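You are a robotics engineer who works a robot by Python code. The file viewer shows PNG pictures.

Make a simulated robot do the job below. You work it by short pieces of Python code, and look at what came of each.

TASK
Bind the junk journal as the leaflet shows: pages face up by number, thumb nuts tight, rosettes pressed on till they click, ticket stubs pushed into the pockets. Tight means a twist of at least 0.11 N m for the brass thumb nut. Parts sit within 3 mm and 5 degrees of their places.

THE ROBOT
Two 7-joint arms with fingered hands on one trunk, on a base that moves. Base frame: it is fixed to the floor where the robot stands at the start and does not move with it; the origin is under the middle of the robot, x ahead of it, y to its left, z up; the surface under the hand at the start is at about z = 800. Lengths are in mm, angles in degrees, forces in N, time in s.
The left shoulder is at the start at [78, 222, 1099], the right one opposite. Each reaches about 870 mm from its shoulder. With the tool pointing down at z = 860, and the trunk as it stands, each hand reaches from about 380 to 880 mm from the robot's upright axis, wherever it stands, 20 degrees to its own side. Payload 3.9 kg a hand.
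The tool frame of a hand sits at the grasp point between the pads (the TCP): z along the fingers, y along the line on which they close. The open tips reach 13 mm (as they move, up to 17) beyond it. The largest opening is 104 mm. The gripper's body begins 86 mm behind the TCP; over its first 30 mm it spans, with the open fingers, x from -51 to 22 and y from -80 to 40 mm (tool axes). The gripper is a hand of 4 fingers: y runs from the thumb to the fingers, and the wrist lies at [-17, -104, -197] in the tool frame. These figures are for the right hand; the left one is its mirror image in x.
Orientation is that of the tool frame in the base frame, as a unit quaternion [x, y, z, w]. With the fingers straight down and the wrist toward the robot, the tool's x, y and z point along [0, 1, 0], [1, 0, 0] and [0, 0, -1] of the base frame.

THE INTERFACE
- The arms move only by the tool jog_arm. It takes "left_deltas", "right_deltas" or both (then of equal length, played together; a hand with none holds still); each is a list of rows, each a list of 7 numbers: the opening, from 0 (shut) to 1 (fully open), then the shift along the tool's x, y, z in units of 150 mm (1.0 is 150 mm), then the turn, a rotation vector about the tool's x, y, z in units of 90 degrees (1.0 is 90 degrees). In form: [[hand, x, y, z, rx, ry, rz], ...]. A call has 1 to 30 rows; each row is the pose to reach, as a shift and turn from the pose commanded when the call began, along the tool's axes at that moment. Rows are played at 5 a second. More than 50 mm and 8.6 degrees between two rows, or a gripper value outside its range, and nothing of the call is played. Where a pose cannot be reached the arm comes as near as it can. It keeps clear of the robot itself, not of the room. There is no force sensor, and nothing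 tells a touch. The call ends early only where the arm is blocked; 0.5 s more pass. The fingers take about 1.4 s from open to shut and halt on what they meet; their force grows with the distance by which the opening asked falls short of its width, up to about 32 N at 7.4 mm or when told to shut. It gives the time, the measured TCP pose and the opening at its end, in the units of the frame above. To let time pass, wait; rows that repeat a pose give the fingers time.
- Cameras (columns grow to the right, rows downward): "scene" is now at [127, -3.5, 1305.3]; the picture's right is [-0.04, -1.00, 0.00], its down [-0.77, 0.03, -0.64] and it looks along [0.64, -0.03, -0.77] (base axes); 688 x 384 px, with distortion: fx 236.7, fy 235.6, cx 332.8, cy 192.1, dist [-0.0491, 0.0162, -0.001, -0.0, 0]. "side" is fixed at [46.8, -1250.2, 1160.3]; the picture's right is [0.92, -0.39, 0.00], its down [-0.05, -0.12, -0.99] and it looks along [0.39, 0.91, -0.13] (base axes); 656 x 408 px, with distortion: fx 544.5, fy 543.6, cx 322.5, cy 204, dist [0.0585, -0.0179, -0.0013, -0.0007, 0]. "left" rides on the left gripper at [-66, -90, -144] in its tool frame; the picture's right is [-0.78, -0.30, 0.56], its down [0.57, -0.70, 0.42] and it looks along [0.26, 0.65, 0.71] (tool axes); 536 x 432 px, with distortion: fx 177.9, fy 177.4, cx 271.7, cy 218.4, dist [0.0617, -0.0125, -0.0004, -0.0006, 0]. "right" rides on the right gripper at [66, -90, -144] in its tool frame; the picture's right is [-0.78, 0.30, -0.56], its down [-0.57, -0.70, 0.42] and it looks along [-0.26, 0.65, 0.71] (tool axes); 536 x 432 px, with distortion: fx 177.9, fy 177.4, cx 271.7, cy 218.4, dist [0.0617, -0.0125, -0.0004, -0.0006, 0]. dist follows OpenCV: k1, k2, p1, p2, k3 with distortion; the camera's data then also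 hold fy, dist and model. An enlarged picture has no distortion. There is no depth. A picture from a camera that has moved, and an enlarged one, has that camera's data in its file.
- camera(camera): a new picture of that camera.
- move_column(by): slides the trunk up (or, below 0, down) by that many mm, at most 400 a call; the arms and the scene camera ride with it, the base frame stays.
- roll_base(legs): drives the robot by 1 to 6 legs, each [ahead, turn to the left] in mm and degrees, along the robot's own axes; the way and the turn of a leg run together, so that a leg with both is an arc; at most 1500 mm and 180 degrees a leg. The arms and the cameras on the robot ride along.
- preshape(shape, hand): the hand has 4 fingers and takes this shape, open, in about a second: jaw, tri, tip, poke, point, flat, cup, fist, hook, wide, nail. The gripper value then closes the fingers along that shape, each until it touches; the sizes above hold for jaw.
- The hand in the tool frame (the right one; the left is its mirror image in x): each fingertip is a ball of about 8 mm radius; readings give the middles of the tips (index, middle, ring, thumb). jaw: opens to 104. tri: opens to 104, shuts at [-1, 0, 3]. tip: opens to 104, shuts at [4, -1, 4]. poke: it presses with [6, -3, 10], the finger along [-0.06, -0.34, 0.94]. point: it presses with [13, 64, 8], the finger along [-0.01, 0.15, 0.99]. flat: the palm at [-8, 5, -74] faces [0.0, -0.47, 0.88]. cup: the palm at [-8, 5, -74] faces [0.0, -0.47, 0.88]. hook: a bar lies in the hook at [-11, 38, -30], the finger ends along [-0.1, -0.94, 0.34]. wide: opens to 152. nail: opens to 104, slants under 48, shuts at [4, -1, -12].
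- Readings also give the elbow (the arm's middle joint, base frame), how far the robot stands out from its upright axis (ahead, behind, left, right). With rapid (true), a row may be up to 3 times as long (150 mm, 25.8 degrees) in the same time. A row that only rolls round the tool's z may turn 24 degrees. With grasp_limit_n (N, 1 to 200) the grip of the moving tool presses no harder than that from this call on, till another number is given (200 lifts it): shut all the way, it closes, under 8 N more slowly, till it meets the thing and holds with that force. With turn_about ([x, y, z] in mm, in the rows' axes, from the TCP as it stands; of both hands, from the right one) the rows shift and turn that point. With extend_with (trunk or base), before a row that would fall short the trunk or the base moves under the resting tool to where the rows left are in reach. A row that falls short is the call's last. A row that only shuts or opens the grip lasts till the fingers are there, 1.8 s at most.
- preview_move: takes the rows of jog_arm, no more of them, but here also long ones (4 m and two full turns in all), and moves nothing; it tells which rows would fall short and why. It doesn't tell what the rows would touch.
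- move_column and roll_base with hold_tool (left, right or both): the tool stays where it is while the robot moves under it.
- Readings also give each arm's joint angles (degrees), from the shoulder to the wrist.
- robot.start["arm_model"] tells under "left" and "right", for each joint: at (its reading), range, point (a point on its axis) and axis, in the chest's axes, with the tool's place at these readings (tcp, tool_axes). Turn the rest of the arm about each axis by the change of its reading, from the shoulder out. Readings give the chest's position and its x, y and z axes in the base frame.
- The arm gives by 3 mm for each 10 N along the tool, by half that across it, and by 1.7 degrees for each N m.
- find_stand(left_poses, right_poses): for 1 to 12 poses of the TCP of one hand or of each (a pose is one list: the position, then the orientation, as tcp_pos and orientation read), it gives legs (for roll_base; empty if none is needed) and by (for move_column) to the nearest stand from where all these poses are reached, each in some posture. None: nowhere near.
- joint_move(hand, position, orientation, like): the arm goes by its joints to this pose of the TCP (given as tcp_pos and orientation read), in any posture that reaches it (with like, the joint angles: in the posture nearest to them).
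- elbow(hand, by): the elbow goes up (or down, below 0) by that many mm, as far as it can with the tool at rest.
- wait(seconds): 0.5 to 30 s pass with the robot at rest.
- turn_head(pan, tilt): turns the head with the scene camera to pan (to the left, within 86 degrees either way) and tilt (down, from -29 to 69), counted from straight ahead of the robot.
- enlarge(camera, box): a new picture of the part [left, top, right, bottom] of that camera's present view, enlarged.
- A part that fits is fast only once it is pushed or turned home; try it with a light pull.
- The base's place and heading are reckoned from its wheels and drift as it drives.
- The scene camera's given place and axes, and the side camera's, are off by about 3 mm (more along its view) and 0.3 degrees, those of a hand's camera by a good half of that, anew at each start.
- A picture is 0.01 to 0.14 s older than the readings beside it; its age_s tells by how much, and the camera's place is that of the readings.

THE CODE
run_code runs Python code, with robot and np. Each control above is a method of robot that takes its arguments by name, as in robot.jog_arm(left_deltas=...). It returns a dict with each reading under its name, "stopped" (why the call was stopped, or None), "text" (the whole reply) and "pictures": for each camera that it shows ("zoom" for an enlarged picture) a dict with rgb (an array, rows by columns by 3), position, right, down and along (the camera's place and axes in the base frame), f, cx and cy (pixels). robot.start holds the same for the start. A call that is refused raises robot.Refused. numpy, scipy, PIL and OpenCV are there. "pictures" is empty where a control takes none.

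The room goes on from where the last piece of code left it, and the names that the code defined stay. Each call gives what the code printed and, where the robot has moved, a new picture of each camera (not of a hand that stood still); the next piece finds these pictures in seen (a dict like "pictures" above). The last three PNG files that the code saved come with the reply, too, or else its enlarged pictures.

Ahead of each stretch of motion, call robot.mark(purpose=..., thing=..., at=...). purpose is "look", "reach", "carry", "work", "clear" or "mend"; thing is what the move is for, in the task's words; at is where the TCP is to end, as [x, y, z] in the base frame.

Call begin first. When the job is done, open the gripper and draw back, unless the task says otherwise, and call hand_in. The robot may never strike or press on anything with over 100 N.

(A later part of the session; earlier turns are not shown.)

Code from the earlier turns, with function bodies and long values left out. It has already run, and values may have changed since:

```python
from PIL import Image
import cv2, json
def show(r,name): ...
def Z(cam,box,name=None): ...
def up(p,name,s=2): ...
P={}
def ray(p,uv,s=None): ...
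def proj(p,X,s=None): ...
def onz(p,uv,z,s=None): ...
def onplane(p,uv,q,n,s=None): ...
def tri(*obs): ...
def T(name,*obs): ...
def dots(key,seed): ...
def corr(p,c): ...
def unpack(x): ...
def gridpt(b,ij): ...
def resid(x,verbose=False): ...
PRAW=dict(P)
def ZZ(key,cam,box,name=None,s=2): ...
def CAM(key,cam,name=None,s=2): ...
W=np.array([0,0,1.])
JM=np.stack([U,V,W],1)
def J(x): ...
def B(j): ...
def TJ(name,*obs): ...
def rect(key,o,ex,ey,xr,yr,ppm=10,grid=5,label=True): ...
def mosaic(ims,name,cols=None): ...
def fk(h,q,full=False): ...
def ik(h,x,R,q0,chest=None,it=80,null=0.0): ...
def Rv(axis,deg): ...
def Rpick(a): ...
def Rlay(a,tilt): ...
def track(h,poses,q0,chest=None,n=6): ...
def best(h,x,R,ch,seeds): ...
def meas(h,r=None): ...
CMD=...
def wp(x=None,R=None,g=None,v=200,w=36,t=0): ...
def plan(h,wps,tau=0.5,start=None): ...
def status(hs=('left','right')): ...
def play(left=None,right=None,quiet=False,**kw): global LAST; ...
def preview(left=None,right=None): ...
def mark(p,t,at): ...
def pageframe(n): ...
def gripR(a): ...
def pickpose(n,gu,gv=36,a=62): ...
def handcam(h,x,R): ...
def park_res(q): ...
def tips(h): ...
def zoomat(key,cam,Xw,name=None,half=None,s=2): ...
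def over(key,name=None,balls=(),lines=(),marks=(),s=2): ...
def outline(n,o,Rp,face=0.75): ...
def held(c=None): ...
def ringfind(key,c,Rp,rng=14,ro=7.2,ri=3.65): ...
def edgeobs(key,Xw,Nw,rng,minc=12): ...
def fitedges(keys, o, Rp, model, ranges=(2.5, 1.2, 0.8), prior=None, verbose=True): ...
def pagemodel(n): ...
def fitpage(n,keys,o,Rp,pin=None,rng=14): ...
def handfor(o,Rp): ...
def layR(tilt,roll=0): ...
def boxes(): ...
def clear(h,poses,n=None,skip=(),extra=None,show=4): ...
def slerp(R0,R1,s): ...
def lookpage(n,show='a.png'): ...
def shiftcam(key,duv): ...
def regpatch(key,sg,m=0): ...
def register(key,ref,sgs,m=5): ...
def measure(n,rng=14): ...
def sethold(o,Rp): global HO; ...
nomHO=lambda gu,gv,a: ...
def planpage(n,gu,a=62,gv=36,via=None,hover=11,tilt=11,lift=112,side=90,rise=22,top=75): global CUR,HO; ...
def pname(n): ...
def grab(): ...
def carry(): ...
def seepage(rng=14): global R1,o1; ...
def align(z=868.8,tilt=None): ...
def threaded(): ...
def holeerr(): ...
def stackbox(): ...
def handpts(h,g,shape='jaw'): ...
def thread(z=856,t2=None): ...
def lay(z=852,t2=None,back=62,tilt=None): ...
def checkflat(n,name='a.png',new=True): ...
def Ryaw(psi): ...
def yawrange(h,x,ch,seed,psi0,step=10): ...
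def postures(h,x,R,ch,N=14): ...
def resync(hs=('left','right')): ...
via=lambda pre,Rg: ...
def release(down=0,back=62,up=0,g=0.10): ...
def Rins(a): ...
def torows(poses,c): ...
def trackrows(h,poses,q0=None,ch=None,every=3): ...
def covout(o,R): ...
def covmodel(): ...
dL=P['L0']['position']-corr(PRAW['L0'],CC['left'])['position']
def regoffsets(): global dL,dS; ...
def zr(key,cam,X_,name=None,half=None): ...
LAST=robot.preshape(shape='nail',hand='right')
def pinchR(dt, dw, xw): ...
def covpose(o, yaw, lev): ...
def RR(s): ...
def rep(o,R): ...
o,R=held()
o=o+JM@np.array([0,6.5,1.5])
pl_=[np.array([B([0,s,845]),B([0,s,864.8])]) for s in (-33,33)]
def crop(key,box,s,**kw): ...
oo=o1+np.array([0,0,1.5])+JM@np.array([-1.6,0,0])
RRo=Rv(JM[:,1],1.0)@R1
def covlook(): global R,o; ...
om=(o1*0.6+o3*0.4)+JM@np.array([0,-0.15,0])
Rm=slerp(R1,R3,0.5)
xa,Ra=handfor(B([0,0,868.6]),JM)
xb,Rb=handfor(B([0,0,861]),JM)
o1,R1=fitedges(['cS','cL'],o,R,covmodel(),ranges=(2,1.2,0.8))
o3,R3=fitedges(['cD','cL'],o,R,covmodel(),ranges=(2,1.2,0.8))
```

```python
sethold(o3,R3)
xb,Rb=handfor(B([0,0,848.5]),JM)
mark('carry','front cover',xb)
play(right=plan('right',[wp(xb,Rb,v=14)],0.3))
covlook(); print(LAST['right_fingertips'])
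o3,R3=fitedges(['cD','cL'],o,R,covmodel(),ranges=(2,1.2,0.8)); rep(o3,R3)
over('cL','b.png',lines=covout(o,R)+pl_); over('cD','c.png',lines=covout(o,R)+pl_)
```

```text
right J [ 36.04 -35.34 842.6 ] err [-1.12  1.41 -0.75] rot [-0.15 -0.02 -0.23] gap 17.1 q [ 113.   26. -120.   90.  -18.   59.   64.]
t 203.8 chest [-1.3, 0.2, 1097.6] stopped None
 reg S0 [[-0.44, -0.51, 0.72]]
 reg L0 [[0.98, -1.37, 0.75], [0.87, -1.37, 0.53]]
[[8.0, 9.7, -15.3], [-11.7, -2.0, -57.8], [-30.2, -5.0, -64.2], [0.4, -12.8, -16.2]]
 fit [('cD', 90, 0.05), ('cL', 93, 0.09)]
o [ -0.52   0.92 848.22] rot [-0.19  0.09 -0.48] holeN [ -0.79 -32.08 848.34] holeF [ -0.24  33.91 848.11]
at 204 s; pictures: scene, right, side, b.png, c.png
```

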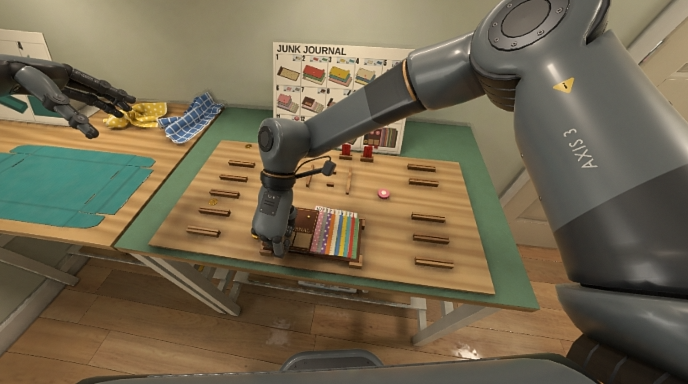

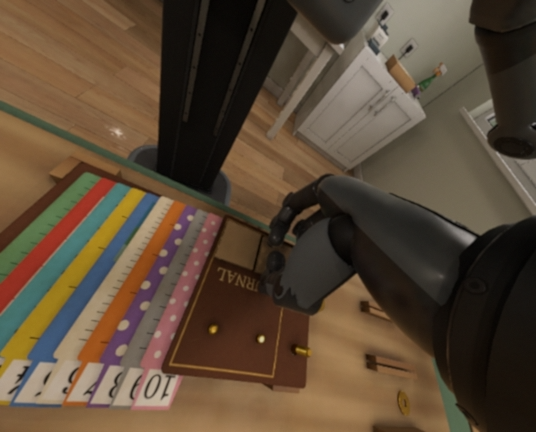

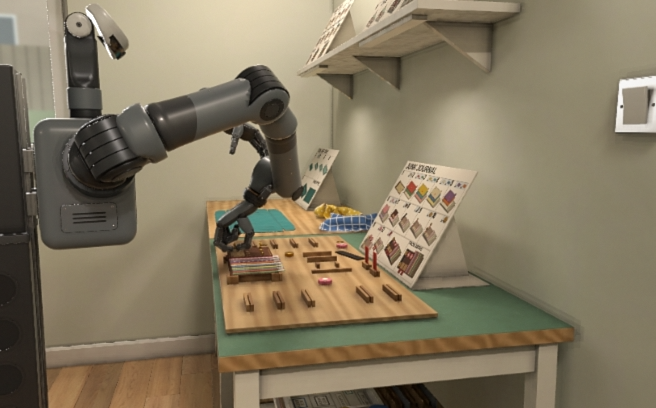

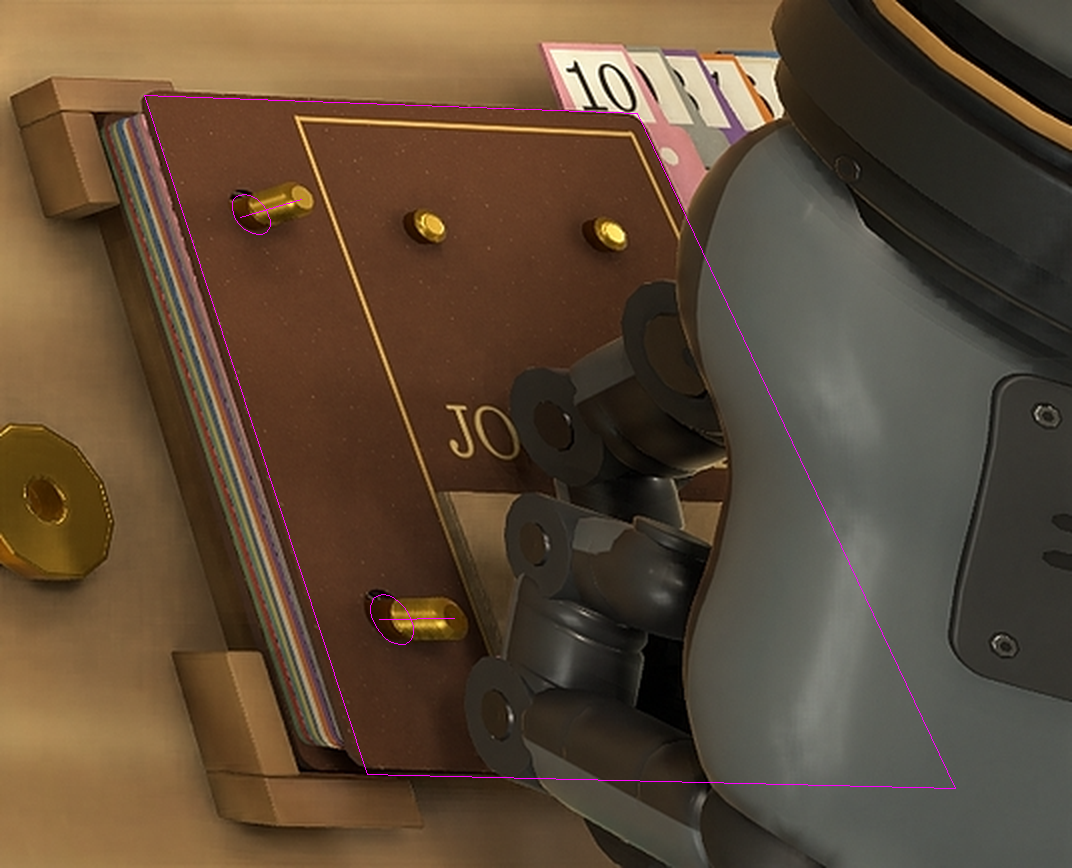

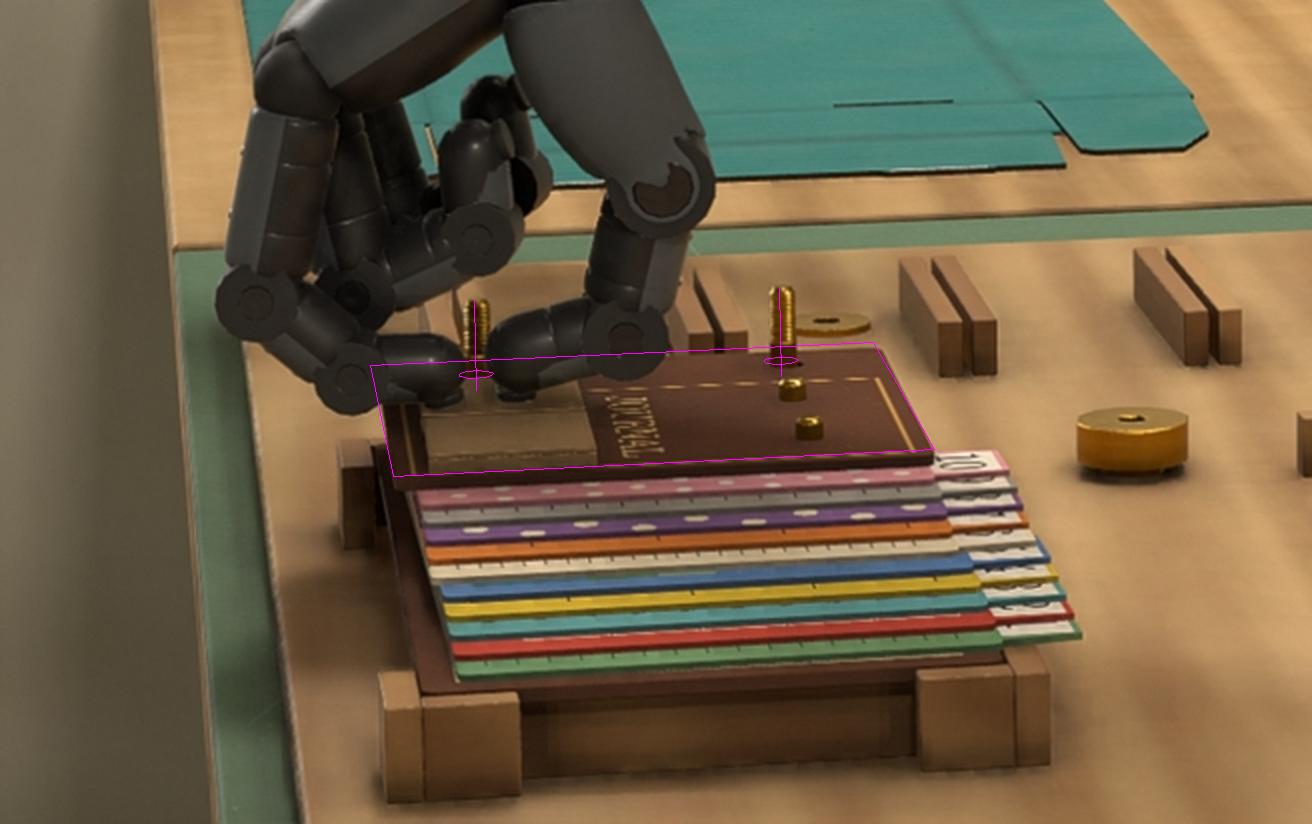

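```python
print('side J',J(P['cD']['position']),'scene J',J(P['cS']['position']),'left cam',J(P['cL']['position']))
ch=np.array(LAST['chest position'])
def caps(h,q,ch_=None):
    c_=ch if ch_ is None else ch_
    x,R,ps,ax=fk(h,q,True); x=x+c_; ps=ps+c_; sx=-1 if h=='left' else 1
    T=lambda a: x+R@(np.array(a,float)*[sx,1,1])
    wr=T([-17,-104,-197])
    return [(ps[1],ps[3],58),(ps[3],wr,45),(wr,T([-12,-45,-120]),38),(T([5,-45,-115]),T([8,15,-85]),22),(T([-30,-45,-115]),T([-32,15,-85]),22),(T([0,-50,-95]),T([0,-42,-45]),17),(T([66,-90,-144]),T([66,-90,-144]),25)]
def segd(a,b,c,d):
    s=np.linspace(0,1,40)[:,None]; A=a+(b-a)*s; v=d-c; t=np.clip(((A-c)@v)/max(v@v,1e-9),0,1)[:,None]; return np.linalg.norm(A-(c+v*t),axis=1).min()
def los(cam,X_,cs): return min(segd(cam,X_,a,b)-r for a,b,r in cs)
def armgap(c1,c2): return min(segd(a,b,c,d)-r-r2 for a,b,r in c1 for c,d,r2 in c2)
qL=np.array(LAST['left_joint angles'],float); qR=np.array(LAST['right_joint angles'],float)
xs=B([-8,280,820]); 
tr=track('left',[(xs+[0,0,100],Ryaw(9.6)),(xs,Ryaw(9.6)),(B([0,140,900]),Ryaw(45)),(B([0,0,865]),Ryaw(79))],qL,ch)
for t in tr: print(t[0].round(),round(t[1],1),round(t[2]),J(t[3]).round())
cL=caps('left',tr[-1][0])
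for nm,cam in (('scene',P['cS']['position']),('side',P['cD']['position'])):
    print(nm,[round(los(cam,B([0,s,865]),cL)) for s in (-33,33)])
for U_,V_,Z_,psi in [(260,0,1000,20),(260,40,1000,0),(260,60,1000,30),(230,-60,1000,30),(230,-100,980,50),(280,80,980,20),(200,-120,980,50),(300,20,960,20)]:
    x=B([U_,V_,Z_]); R=Ryaw(psi); q,e,m,el=ik('right',x,R,[100,28,-120,90,-80,60,-90],ch,it=80,null=0.4); cam=handcam('right',x,R); cR=caps('right',q)
    uv=[]
    for s in (-33,33):
        d=B([0,s,865])-cam['position']; uv.append(np.round([271+178*(d@cam['right'])/(d@cam['along']),218+178*(d@cam['down'])/(d@cam['along'])]))
    print((U_,V_,Z_,psi),'e',round(e,1),round(m),'cam',J(cam['position']).round(),uv,'losL',[round(los(cam['position'],B([0,s,865]),cL)) for s in (-33,33)],'gap',round(armgap(cL,cR)),'side',round(los(P['cD']['position'],B([0,0,865]),cR)),'scene',round(los(P['cS']['position'],B([0,0,865]),cR)))
zoomat('sS','scene',[B([-75,260,816]),B([60,300,816])],'a.png'); zoomat('sL','left',[B([-75,260,816]),B([60,300,816])],'b.png')
```

```text
side J [1412.59 -110.08 1159.79] scene J [ 172.99 -266.45 1307.35] left cam [-280.06  -42.69 1253.42]
[  96.   46.  -89.   71. -106.   63. -118.] 0.0 22 [-183.  -98. 1179.]
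[  91.   40.  -97.   68. -110.   53. -112.] 0.0 50 [-169.  -85. 1144.]
[ 108.   49. -102.   97. -102.   84.  -66.] 0.0 31 [-179. -115. 1233.]
[ 113.   47. -111.  112.  -85.   92.  -22.] 0.0 23 [-164. -115. 1249.]
scene [29, -11]
side [34, 31]
(260, 0, 1000, 20) e 0.0 1 cam [ 249. -111. 1144.] [array([123., 143.]), array([167., 143.])] losL [27, -9] gap 79 side 104 scene 126
(260, 40, 1000, 0) e 0.0 6 cam [ 212.  -61. 1144.] [array([ -5., 176.]), array([ 70., 155.])] losL [4, -8] gap 72 side 106 scene 122
(260, 60, 1000, 30) e 0.0 13 cam [ 269.  -51. 1144.] [array([108., 137.]), array([158., 142.])] losL [19, 2] gap 98 side 113 scene 173
(230, -60, 1000, 30) e 69.8 0 cam [ 239. -171. 1144.] [array([194., 158.]), array([225., 160.])] losL [36, -13] gap 60 side 132 scene 103
(230, -100, 980, 50) e 178.1 0 cam [ 276. -202. 1124.] [array([254., 169.]), array([277., 177.])] losL [38, -11] gap 93 side 118 scene 166
(280, 80, 980, 20) e 0.0 13 cam [ 269.  -31. 1124.] [array([ 32., 119.]), array([104., 122.])] losL [16, 5] gap 107 side 101 scene 184
(200, -120, 980, 50) e 117.3 0 cam [ 246. -222. 1124.] [array([262., 182.]), array([286., 190.])] losL [41, -8] gap 32 side 106 scene 99
(300, 20, 960, 20) e 0.0 1 cam [ 289.  -91. 1104.] [array([91., 98.]), array([146., 105.])] losL [26, -2] gap 121 side 56 scene 175
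at 204 s; pictures: a.png, b.png
```

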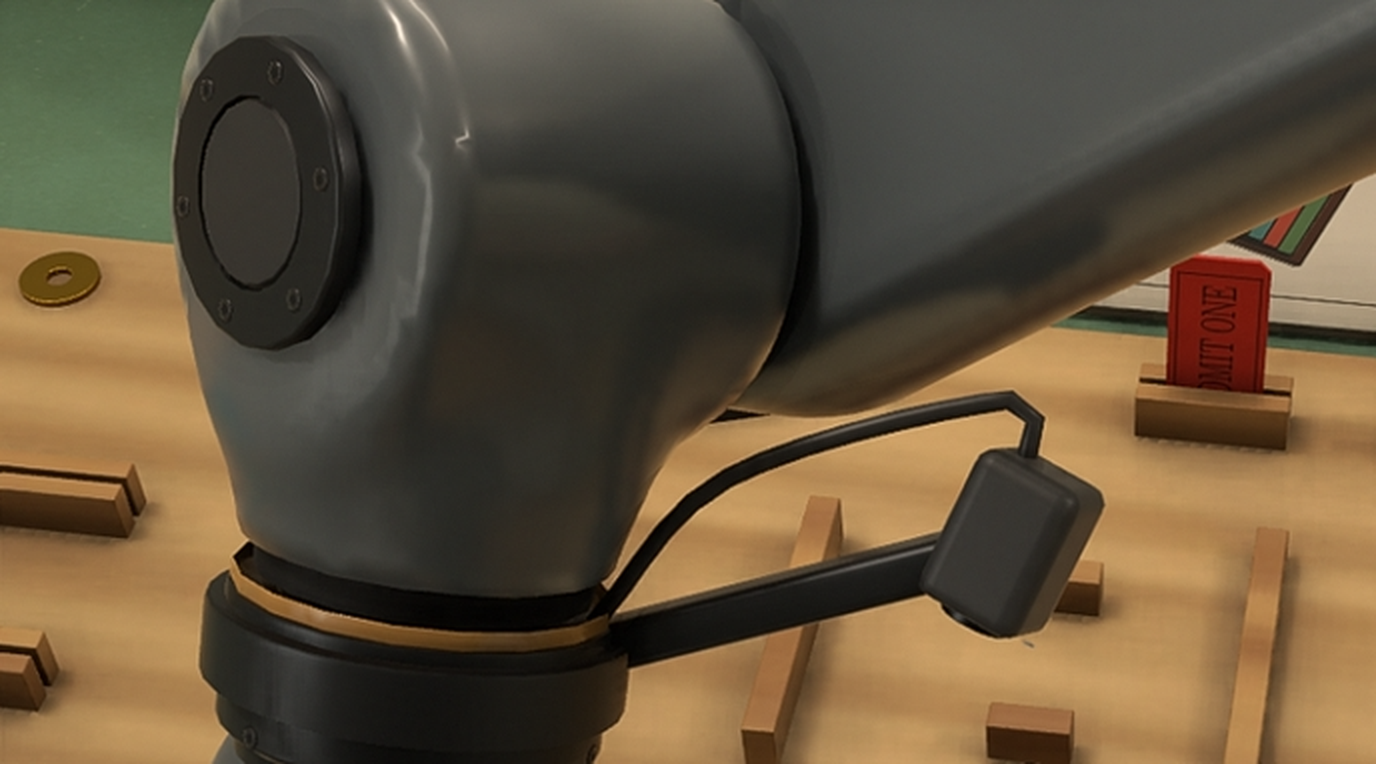

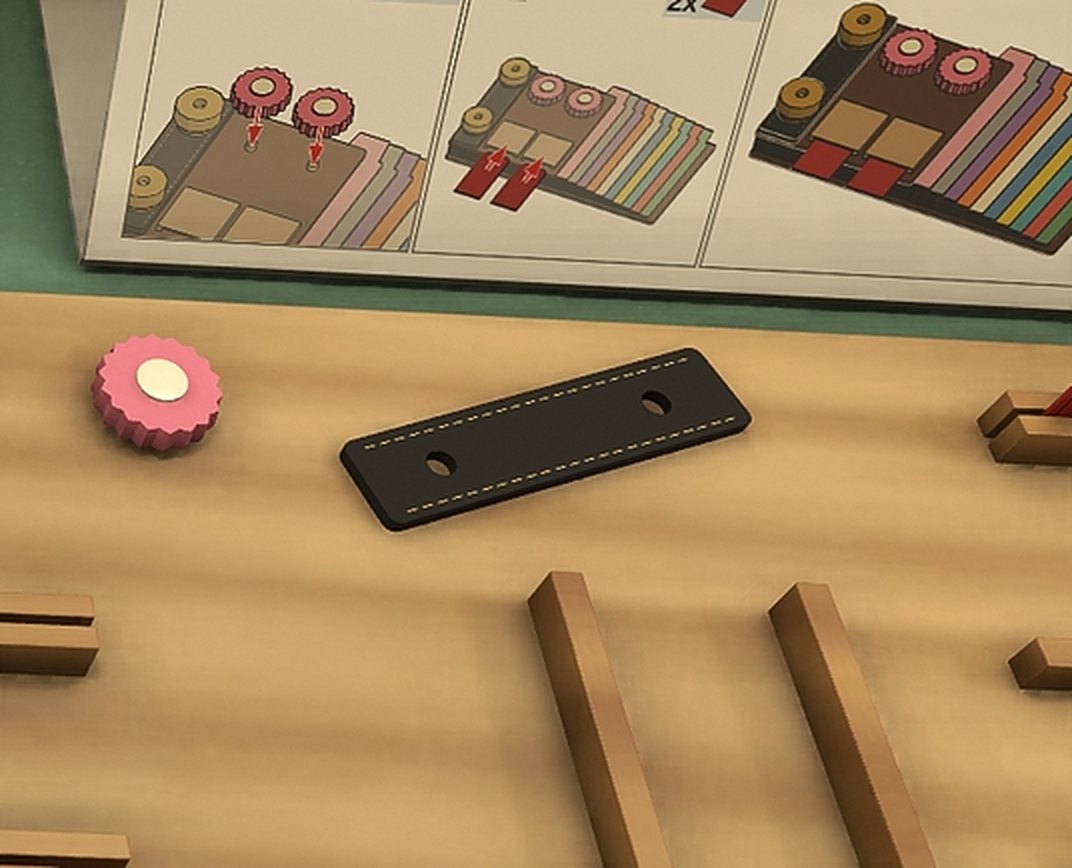

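```python
P['sL']['position']=P['sL']['position']+dL
zoomat('sD','side',[B([-75,260,816]),B([60,300,816])],'b.png')
a_=np.radians(20.4); ev=JM@np.array([np.cos(a_),np.sin(a_),0]); eu=np.cross(ev,W)
oS=B([-8.45,279.9,816])
Image.fromarray(rect('sL',oS,ev,-eu,(-65,65),(-25,25),10,5)).save('a.png')
h1=onz(P['sL'],(441,463),816); h2=onz(P['sL'],(655,403),816); print(J(h1),J(h2),np.linalg.norm(h1-h2))
```

```text
[-40.18 269.25 816.  ] [ 21.5  291.82 816.  ] 65.68431878522054
at 204 s; pictures: b.png, a.png
```

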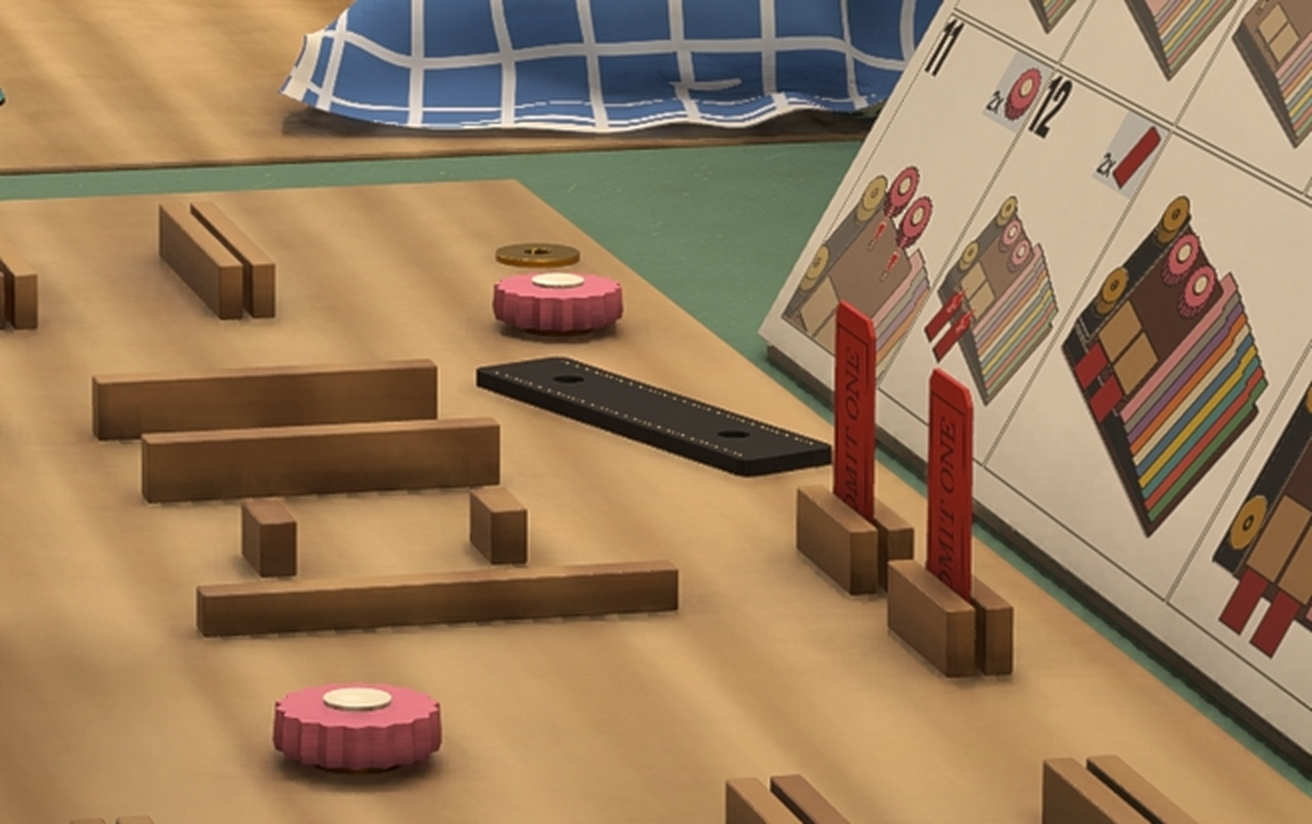

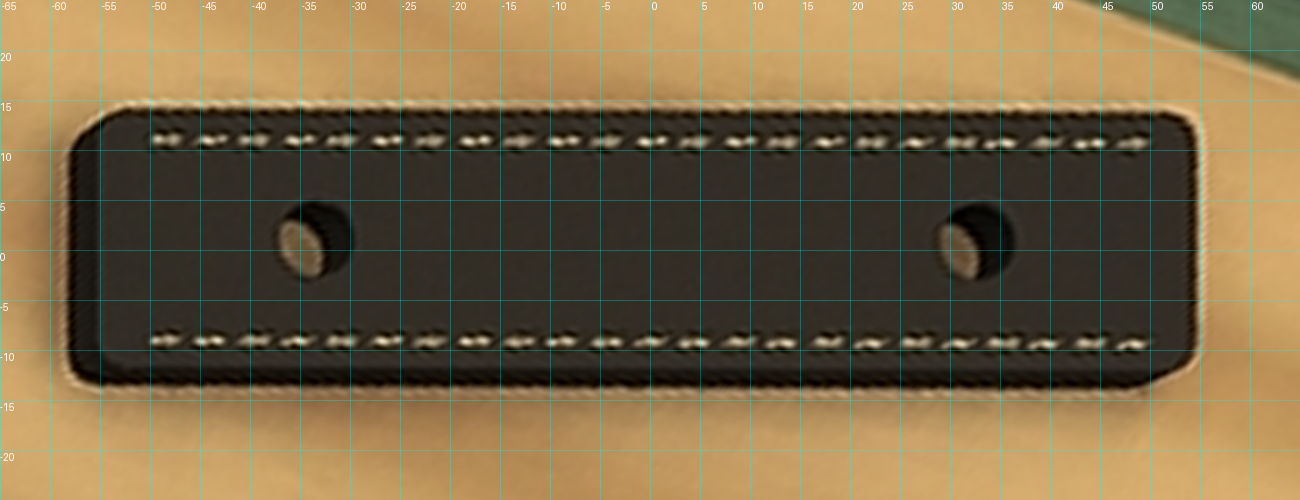

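```python
resync(['right']); c=CMD['right']; x0,R0=c[0].copy(),c[1].copy()
psi0=np.degrees(np.arctan2(R0[1,1],R0[0,1]))-360; print(psi0)
xP=B([270,75,990]); psiP=25
wps=[wp(x0+[0,0,12],None,0.12,v=40),wp(x0+[0,0,55],Ryaw(psi0+8),0.35,v=110)]
xa=x0+[0,0,55]
way=[(B([50,10,925]),-155),(B([90,60,945]),-110),(B([150,90,965]),-65),(B([215,90,980]),-20),(xP,psiP)]
for x,ps in way: wps.append(wp(x,Ryaw(ps),None,w=41))
pl=plan('right',wps,0.5); r=preview(right=pl)
if 'every row is in reach' in r['text']:
    mark('clear','front cover',xP); play(right=pl,grasp_limit_n=200)
    CAM('sc','scene','a.png'); CAM('ri','right','b.png')
```

```text
-202.32565937014664
33 rows: every row is in reach
right fingertips at the last pose, as now bent (base frame): [[442.0, -155.0, 1005.0], [444.0, -175.0, 1047.0], [450.0, -193.0, 1055.0], [435.0, -166.0, 1006.0]]
right J [270.93  74.42 990.2 ] err [ 0.93 -0.58  0.2 ] rot [0.34 0.23 0.07] gap 35.9 q [ 126.  103. -117.  130.  -85.   49. -154.]
t 211.9 chest [-1.3, 0.1, 1097.5] stopped None
at 212 s; pictures: scene, right, side, a.png, b.png
```

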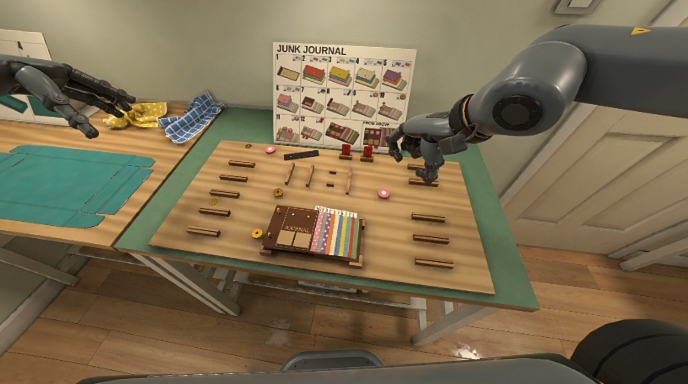

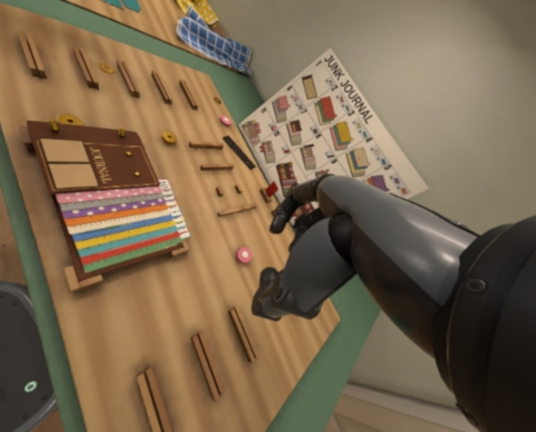

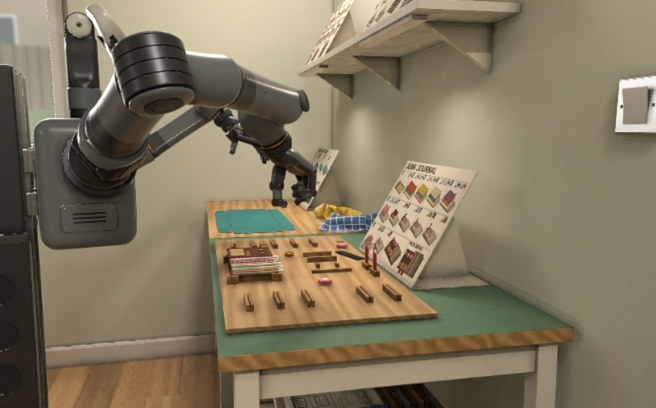

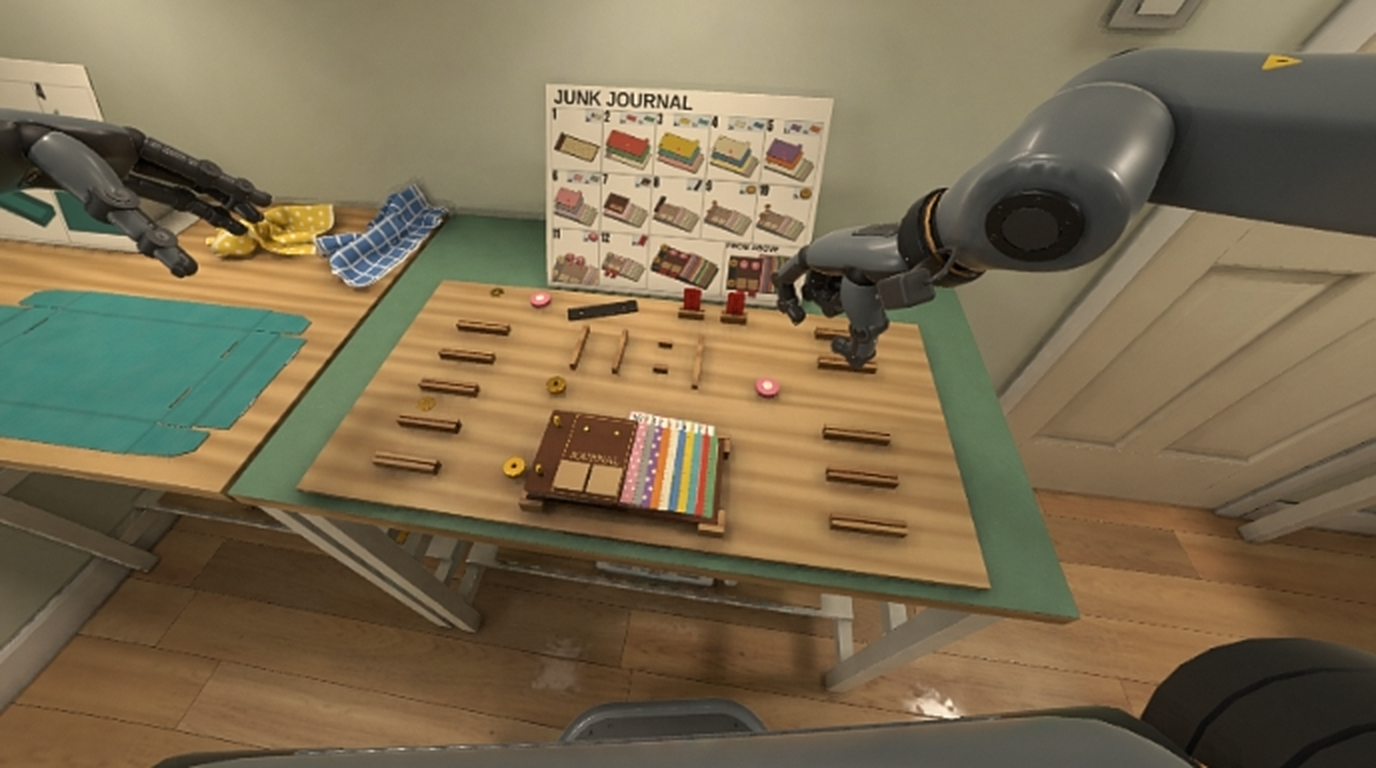

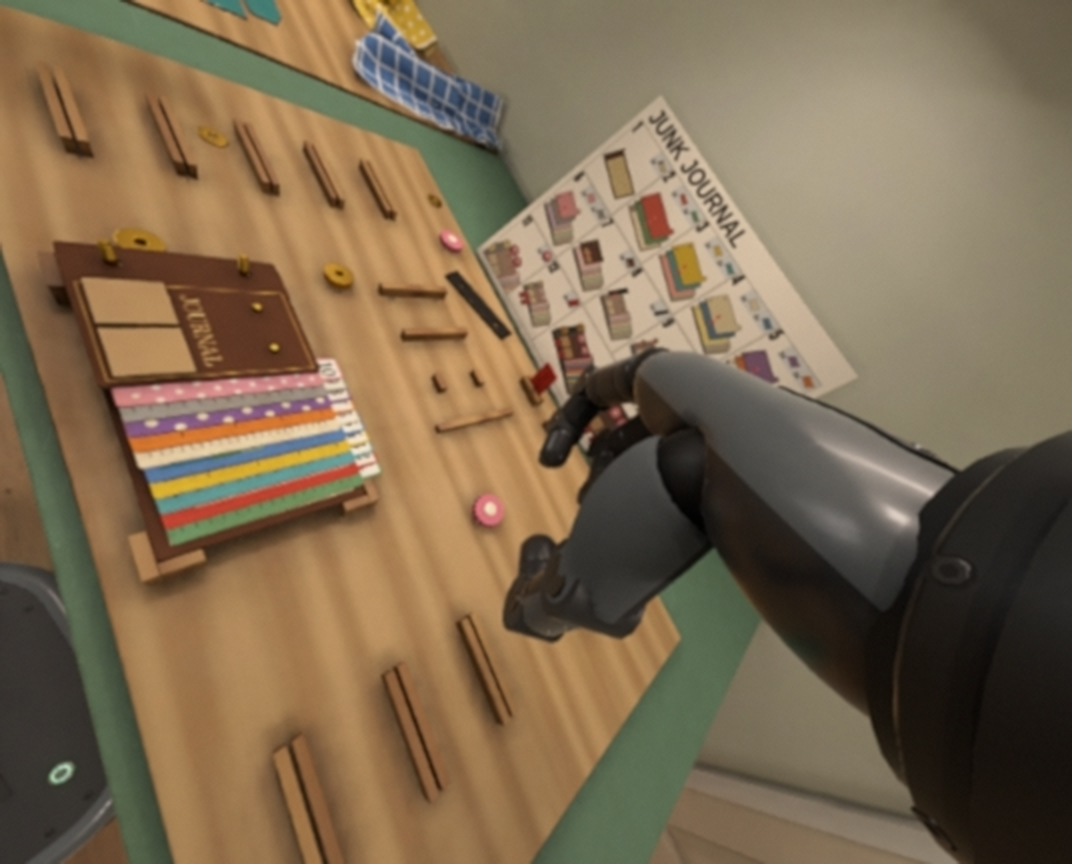

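```python
regoffsets()
reg=[B([-20,-60,848]),B([-20,60,848]),B([95,60,848]),B([95,-60,848])]
reg2=[B([-18,-45,848]),B([-18,45,848]),B([18,45,866]),B([18,-45,866])]
zr('cS','scene',reg); zr('cL','left',reg); zoomat('cD','side',reg); zoomat('cR','right',reg2)
oC,RC=fitedges(['cS','cL','cD'],B([0,0,848]),JM,covmodel(),ranges=(2,1.2,0.8)); rep(oC,RC)
th=np.linspace(0,2*np.pi,25)
def circ(c,r,R=JM): return c+np.c_[r*np.cos(th),r*np.sin(th),0*th]@R.T
tipsl=[circ(B([0,s,864.8]),2) for s in (-33,33)]
ims=[]
for k in ['cS','cL','cR','cD']:
    for s in (-33,33):
        im=over(k,None,lines=tipsl+covout(oC,RC),s=4); u,v=proj(P[k],B([0,s,858]),4); u=int(u);v=int(v)
        ims.append(im[max(0,v-150):v+150,max(0,u-150):u+150])
mosaic(ims,'a.png',4)
over('cS','b.png'); over('cR','c.png')
print(LAST['right_fingertips'])
```

```text
reg S0 [[-0.49, -0.49, 0.76]]
 reg L0 [[1.12, -1.43, 0.77], [0.96, -1.36, 0.51]]
 fit [('cS', 143, 0.1), ('cL', 150, 0.11), ('cD', 129, 0.08)]
o [  0.36   0.91 847.8 ] rot [-0.16 -0.24 -0.39] holeN [  0.14 -32.09 847.89] holeF [  0.58  33.91 847.71]
[[8.7, 25.5, -11.1], [-10.3, -2.6, -45.6], [-29.6, -6.4, -54.4], [0.3, -27.2, -13.6]]
at 212 s; pictures: a.png, b.png, c.png
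```

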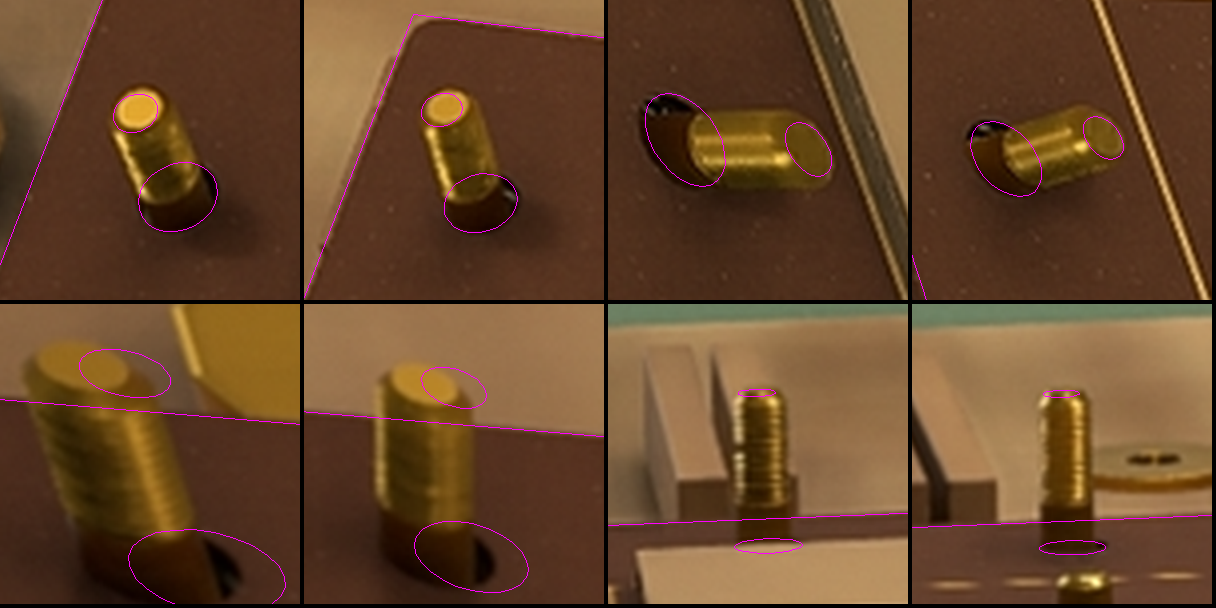

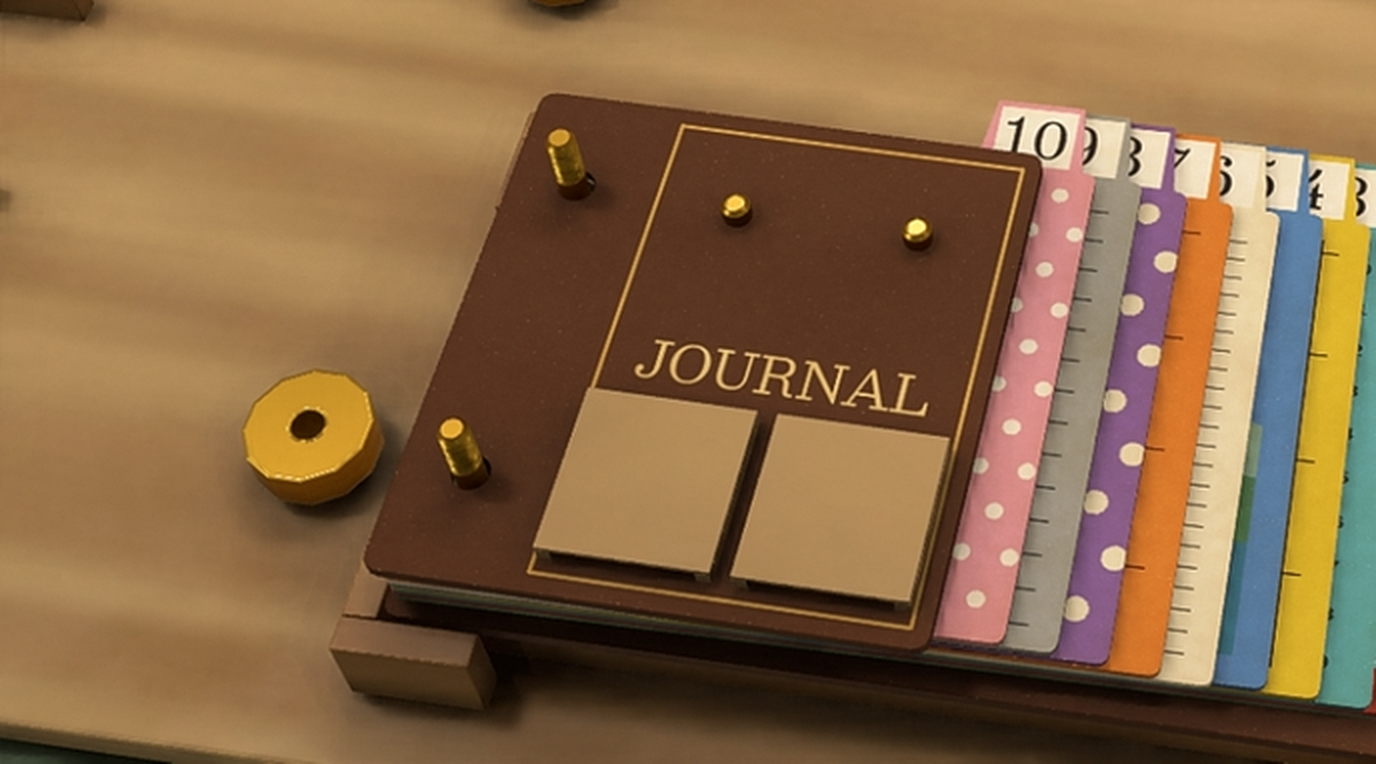

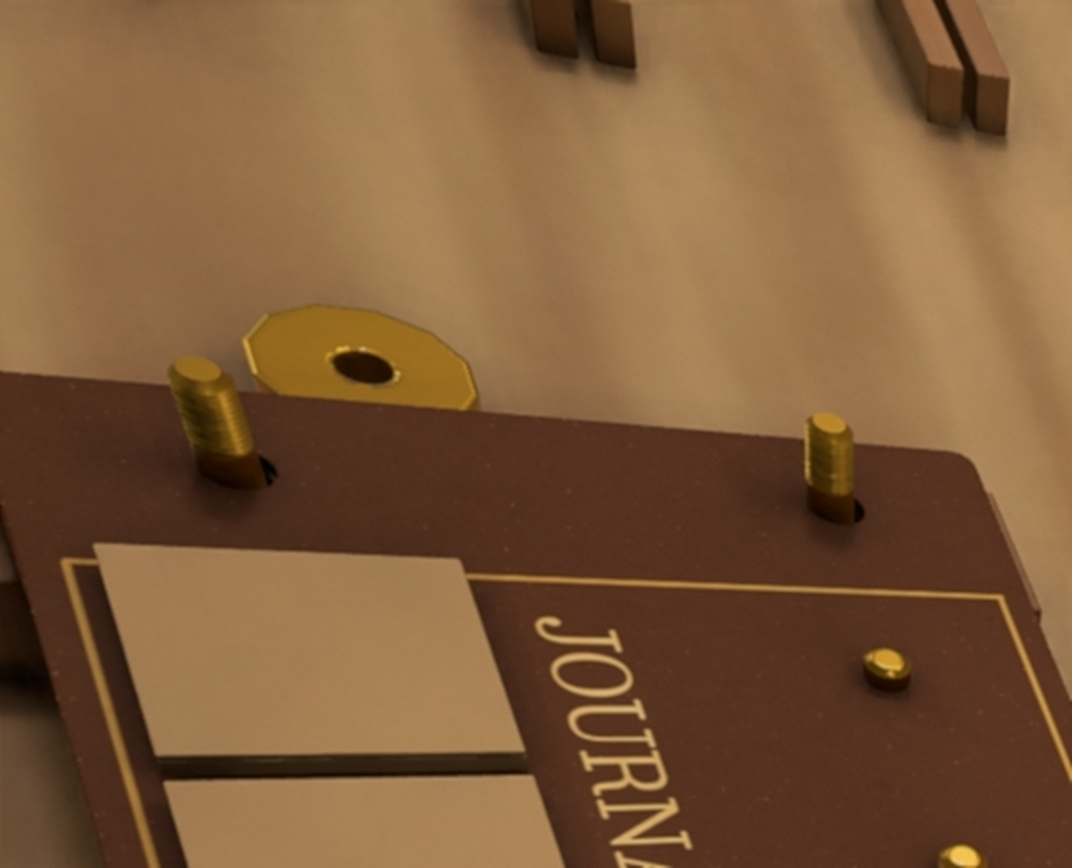

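```python
import copy
def tipuv(k,s,crop_uv):
    u,v=proj(P[k],B([0,s,858]),4); return np.array([int(u)-150+crop_uv[0],int(v)-150+crop_uv[1]])/2.0   # in s=2 pixels
def aligncam(k,obs):
    # shift the camera so that its rays pass through known points
    A=np.eye(3)*1e-2; b=np.zeros(3)
    for uv,X_ in obs:
        o_,d=ray(P[k],uv); M=np.eye(3)-np.outer(d,d); A+=M; b+=M@(X_-o_)
    t=np.linalg.solve(A,b); P[k]['position']=P[k]['position']+t; return t
TIP={-33:B([0,-33,864.8]),33:B([0,33,864.8])}
OFF={}
for k,cam,a,b in (('cS','scene',(140,108),(141,106)),('cR','right',(84,60),(120,78)),('cD','side',(152,87),(153,88))):
    t=aligncam(k,[(tipuv(k,-33,a),TIP[-33]),(tipuv(k,33,b),TIP[33])]); print(k,JM.T@t)
REF={}
def boxof(cam,Xw,half=None):
    p=CAM('_full',cam); uv=proj(p,np.atleast_2d(Xw),1); c=(uv.max(0)+uv.min(0))/2; Hh,Ww=p['rgb'].shape[:2]
    hw=max(Ww/12,(uv.max(0)-uv.min(0))[0]/2+6,((uv.max(0)-uv.min(0))[1]/2+6)*Ww/Hh,half or 0); hh=hw*Hh/Ww
    c=np.clip(c,[hw,hh],[Ww-hw,Hh-hh]); return np.round([c[0]-hw,c[1]-hh,c[0]+hw,c[1]+hh]).clip(0,[Ww,Hh,Ww,Hh])
for k,cam,X_ in (('cS','scene',reg),('cR','right',reg2),('cD','side',reg)):
    REF[cam]=dict(p=copy.deepcopy(P[k]),box=boxof(cam,X_),raw=copy.deepcopy(PRAW[k]))
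def gray(im): 
    g=im.astype(np.float32).mean(-1); return cv2.GaussianBlur(g,(0,0),1.0)-cv2.GaussianBlur(g,(0,0),6)
def imshift(a,b,m=14,h=20):
    A,Bq=gray(a),gray(b); out=[]
    for v in range(m+h,A.shape[0]-m-h,18):
        for u in range(m+h,A.shape[1]-m-h,18):
            t=A[v-h:v+h,u-h:u+h]; gy,gx=np.gradient(t); ev=np.linalg.eigvalsh([[(gx*gx).mean(),(gx*gy).mean()],[(gx*gy).mean(),(gy*gy).mean()]])
            if ev[0]<0.6: continue
            sc=cv2.matchTemplate(Bq[v-h-m:v+h+m,u-h-m:u+h+m],t,cv2.TM_CCOEFF_NORMED); j,i=np.unravel_index(sc.argmax(),sc.shape)
            if sc.max()<0.9 or not(0<i<2*m and 0<j<2*m): continue
            f=lambda a,b,c: 0.5*(a-c)/(a-2*b+c)
            out.append((i+f(*sc[j,i-1:i+2])-m,j+f(*sc[j-1:j+2,i])-m))
    out=np.array(out); return (np.median(out,0),len(out),np.median(np.abs(out-np.median(out,0)),0)) if len(out) else (np.zeros(2),0,None)
def shot(key,cam):
    rf=REF[cam]; ZZ(key,cam,rf['box']); p=copy.deepcopy(rf['p']); p['rgb']=P[key]['rgb']
    mv=PRAW[key]['position']-rf['raw']['position']
    sh,n,sp=imshift(rf['p']['rgb'],p['rgb']); p['cx']+=sh[0]; p['cy']+=sh[1]; P[key]=p
    print(' ',cam,'shift',sh.round(2),n,None if sp is None else sp.round(2),'moved',np.round(mv,1))
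for k,cam in (('tS','scene'),('tR','right'),('tD','side')): shot(k,cam)
ims=[]
for k in ['tS','tR','tD']:
    for s in (-33,33):
        im=over(k,None,lines=tipsl+covout(oC,RC),s=4); u,v=proj(P[k],B([0,s,858]),4); u=int(u);v=int(v)
        ims.append(im[max(0,v-150):v+150,max(0,u-150):u+150])
mosaic(ims,'a.png',3)
# parts
PARTS={'w1':B([-196,64,813.5]),'w2':B([-187,298,813.5]),'nA':B([-44.7,-14.4,824.4]),'nB':B([-33,115.3,824.4]),'rR':B([247,153,824.5]),'rL':B([-110,284,824.5])}
ims=[]
for nm,X_ in PARTS.items():
    for cam in ('scene','left','side'):
        zr(nm+cam,cam,X_); im=over(nm+cam,None,marks=[X_],s=2); u,v=proj(P[nm+cam],X_,2); u=int(u);v=int(v)
        im=np.pad(im,((130,130),(130,130),(0,0))); ims.append(im[max(0,v):v+260,max(0,u):u+260])
mosaic([ims[i*3+j] for j in range(3) for i in range(6)],'b.png',6)
```

```text
cS [-0.22 -0.58  0.12]
cR [0.53 1.71 0.15]
cD [-0.08 -0.42 -0.15]
  scene shift [ 0. -0.] 326 [0.01 0.01] moved [0. 0. 0.]
  right shift [-0.  0.] 136 [0.01 0.01] moved [0. 0. 0.]
  side shift [-0.  0.] 392 [0.01 0.01] moved [0. 0. 0.]
at 212 s; pictures: a.png, b.png
```

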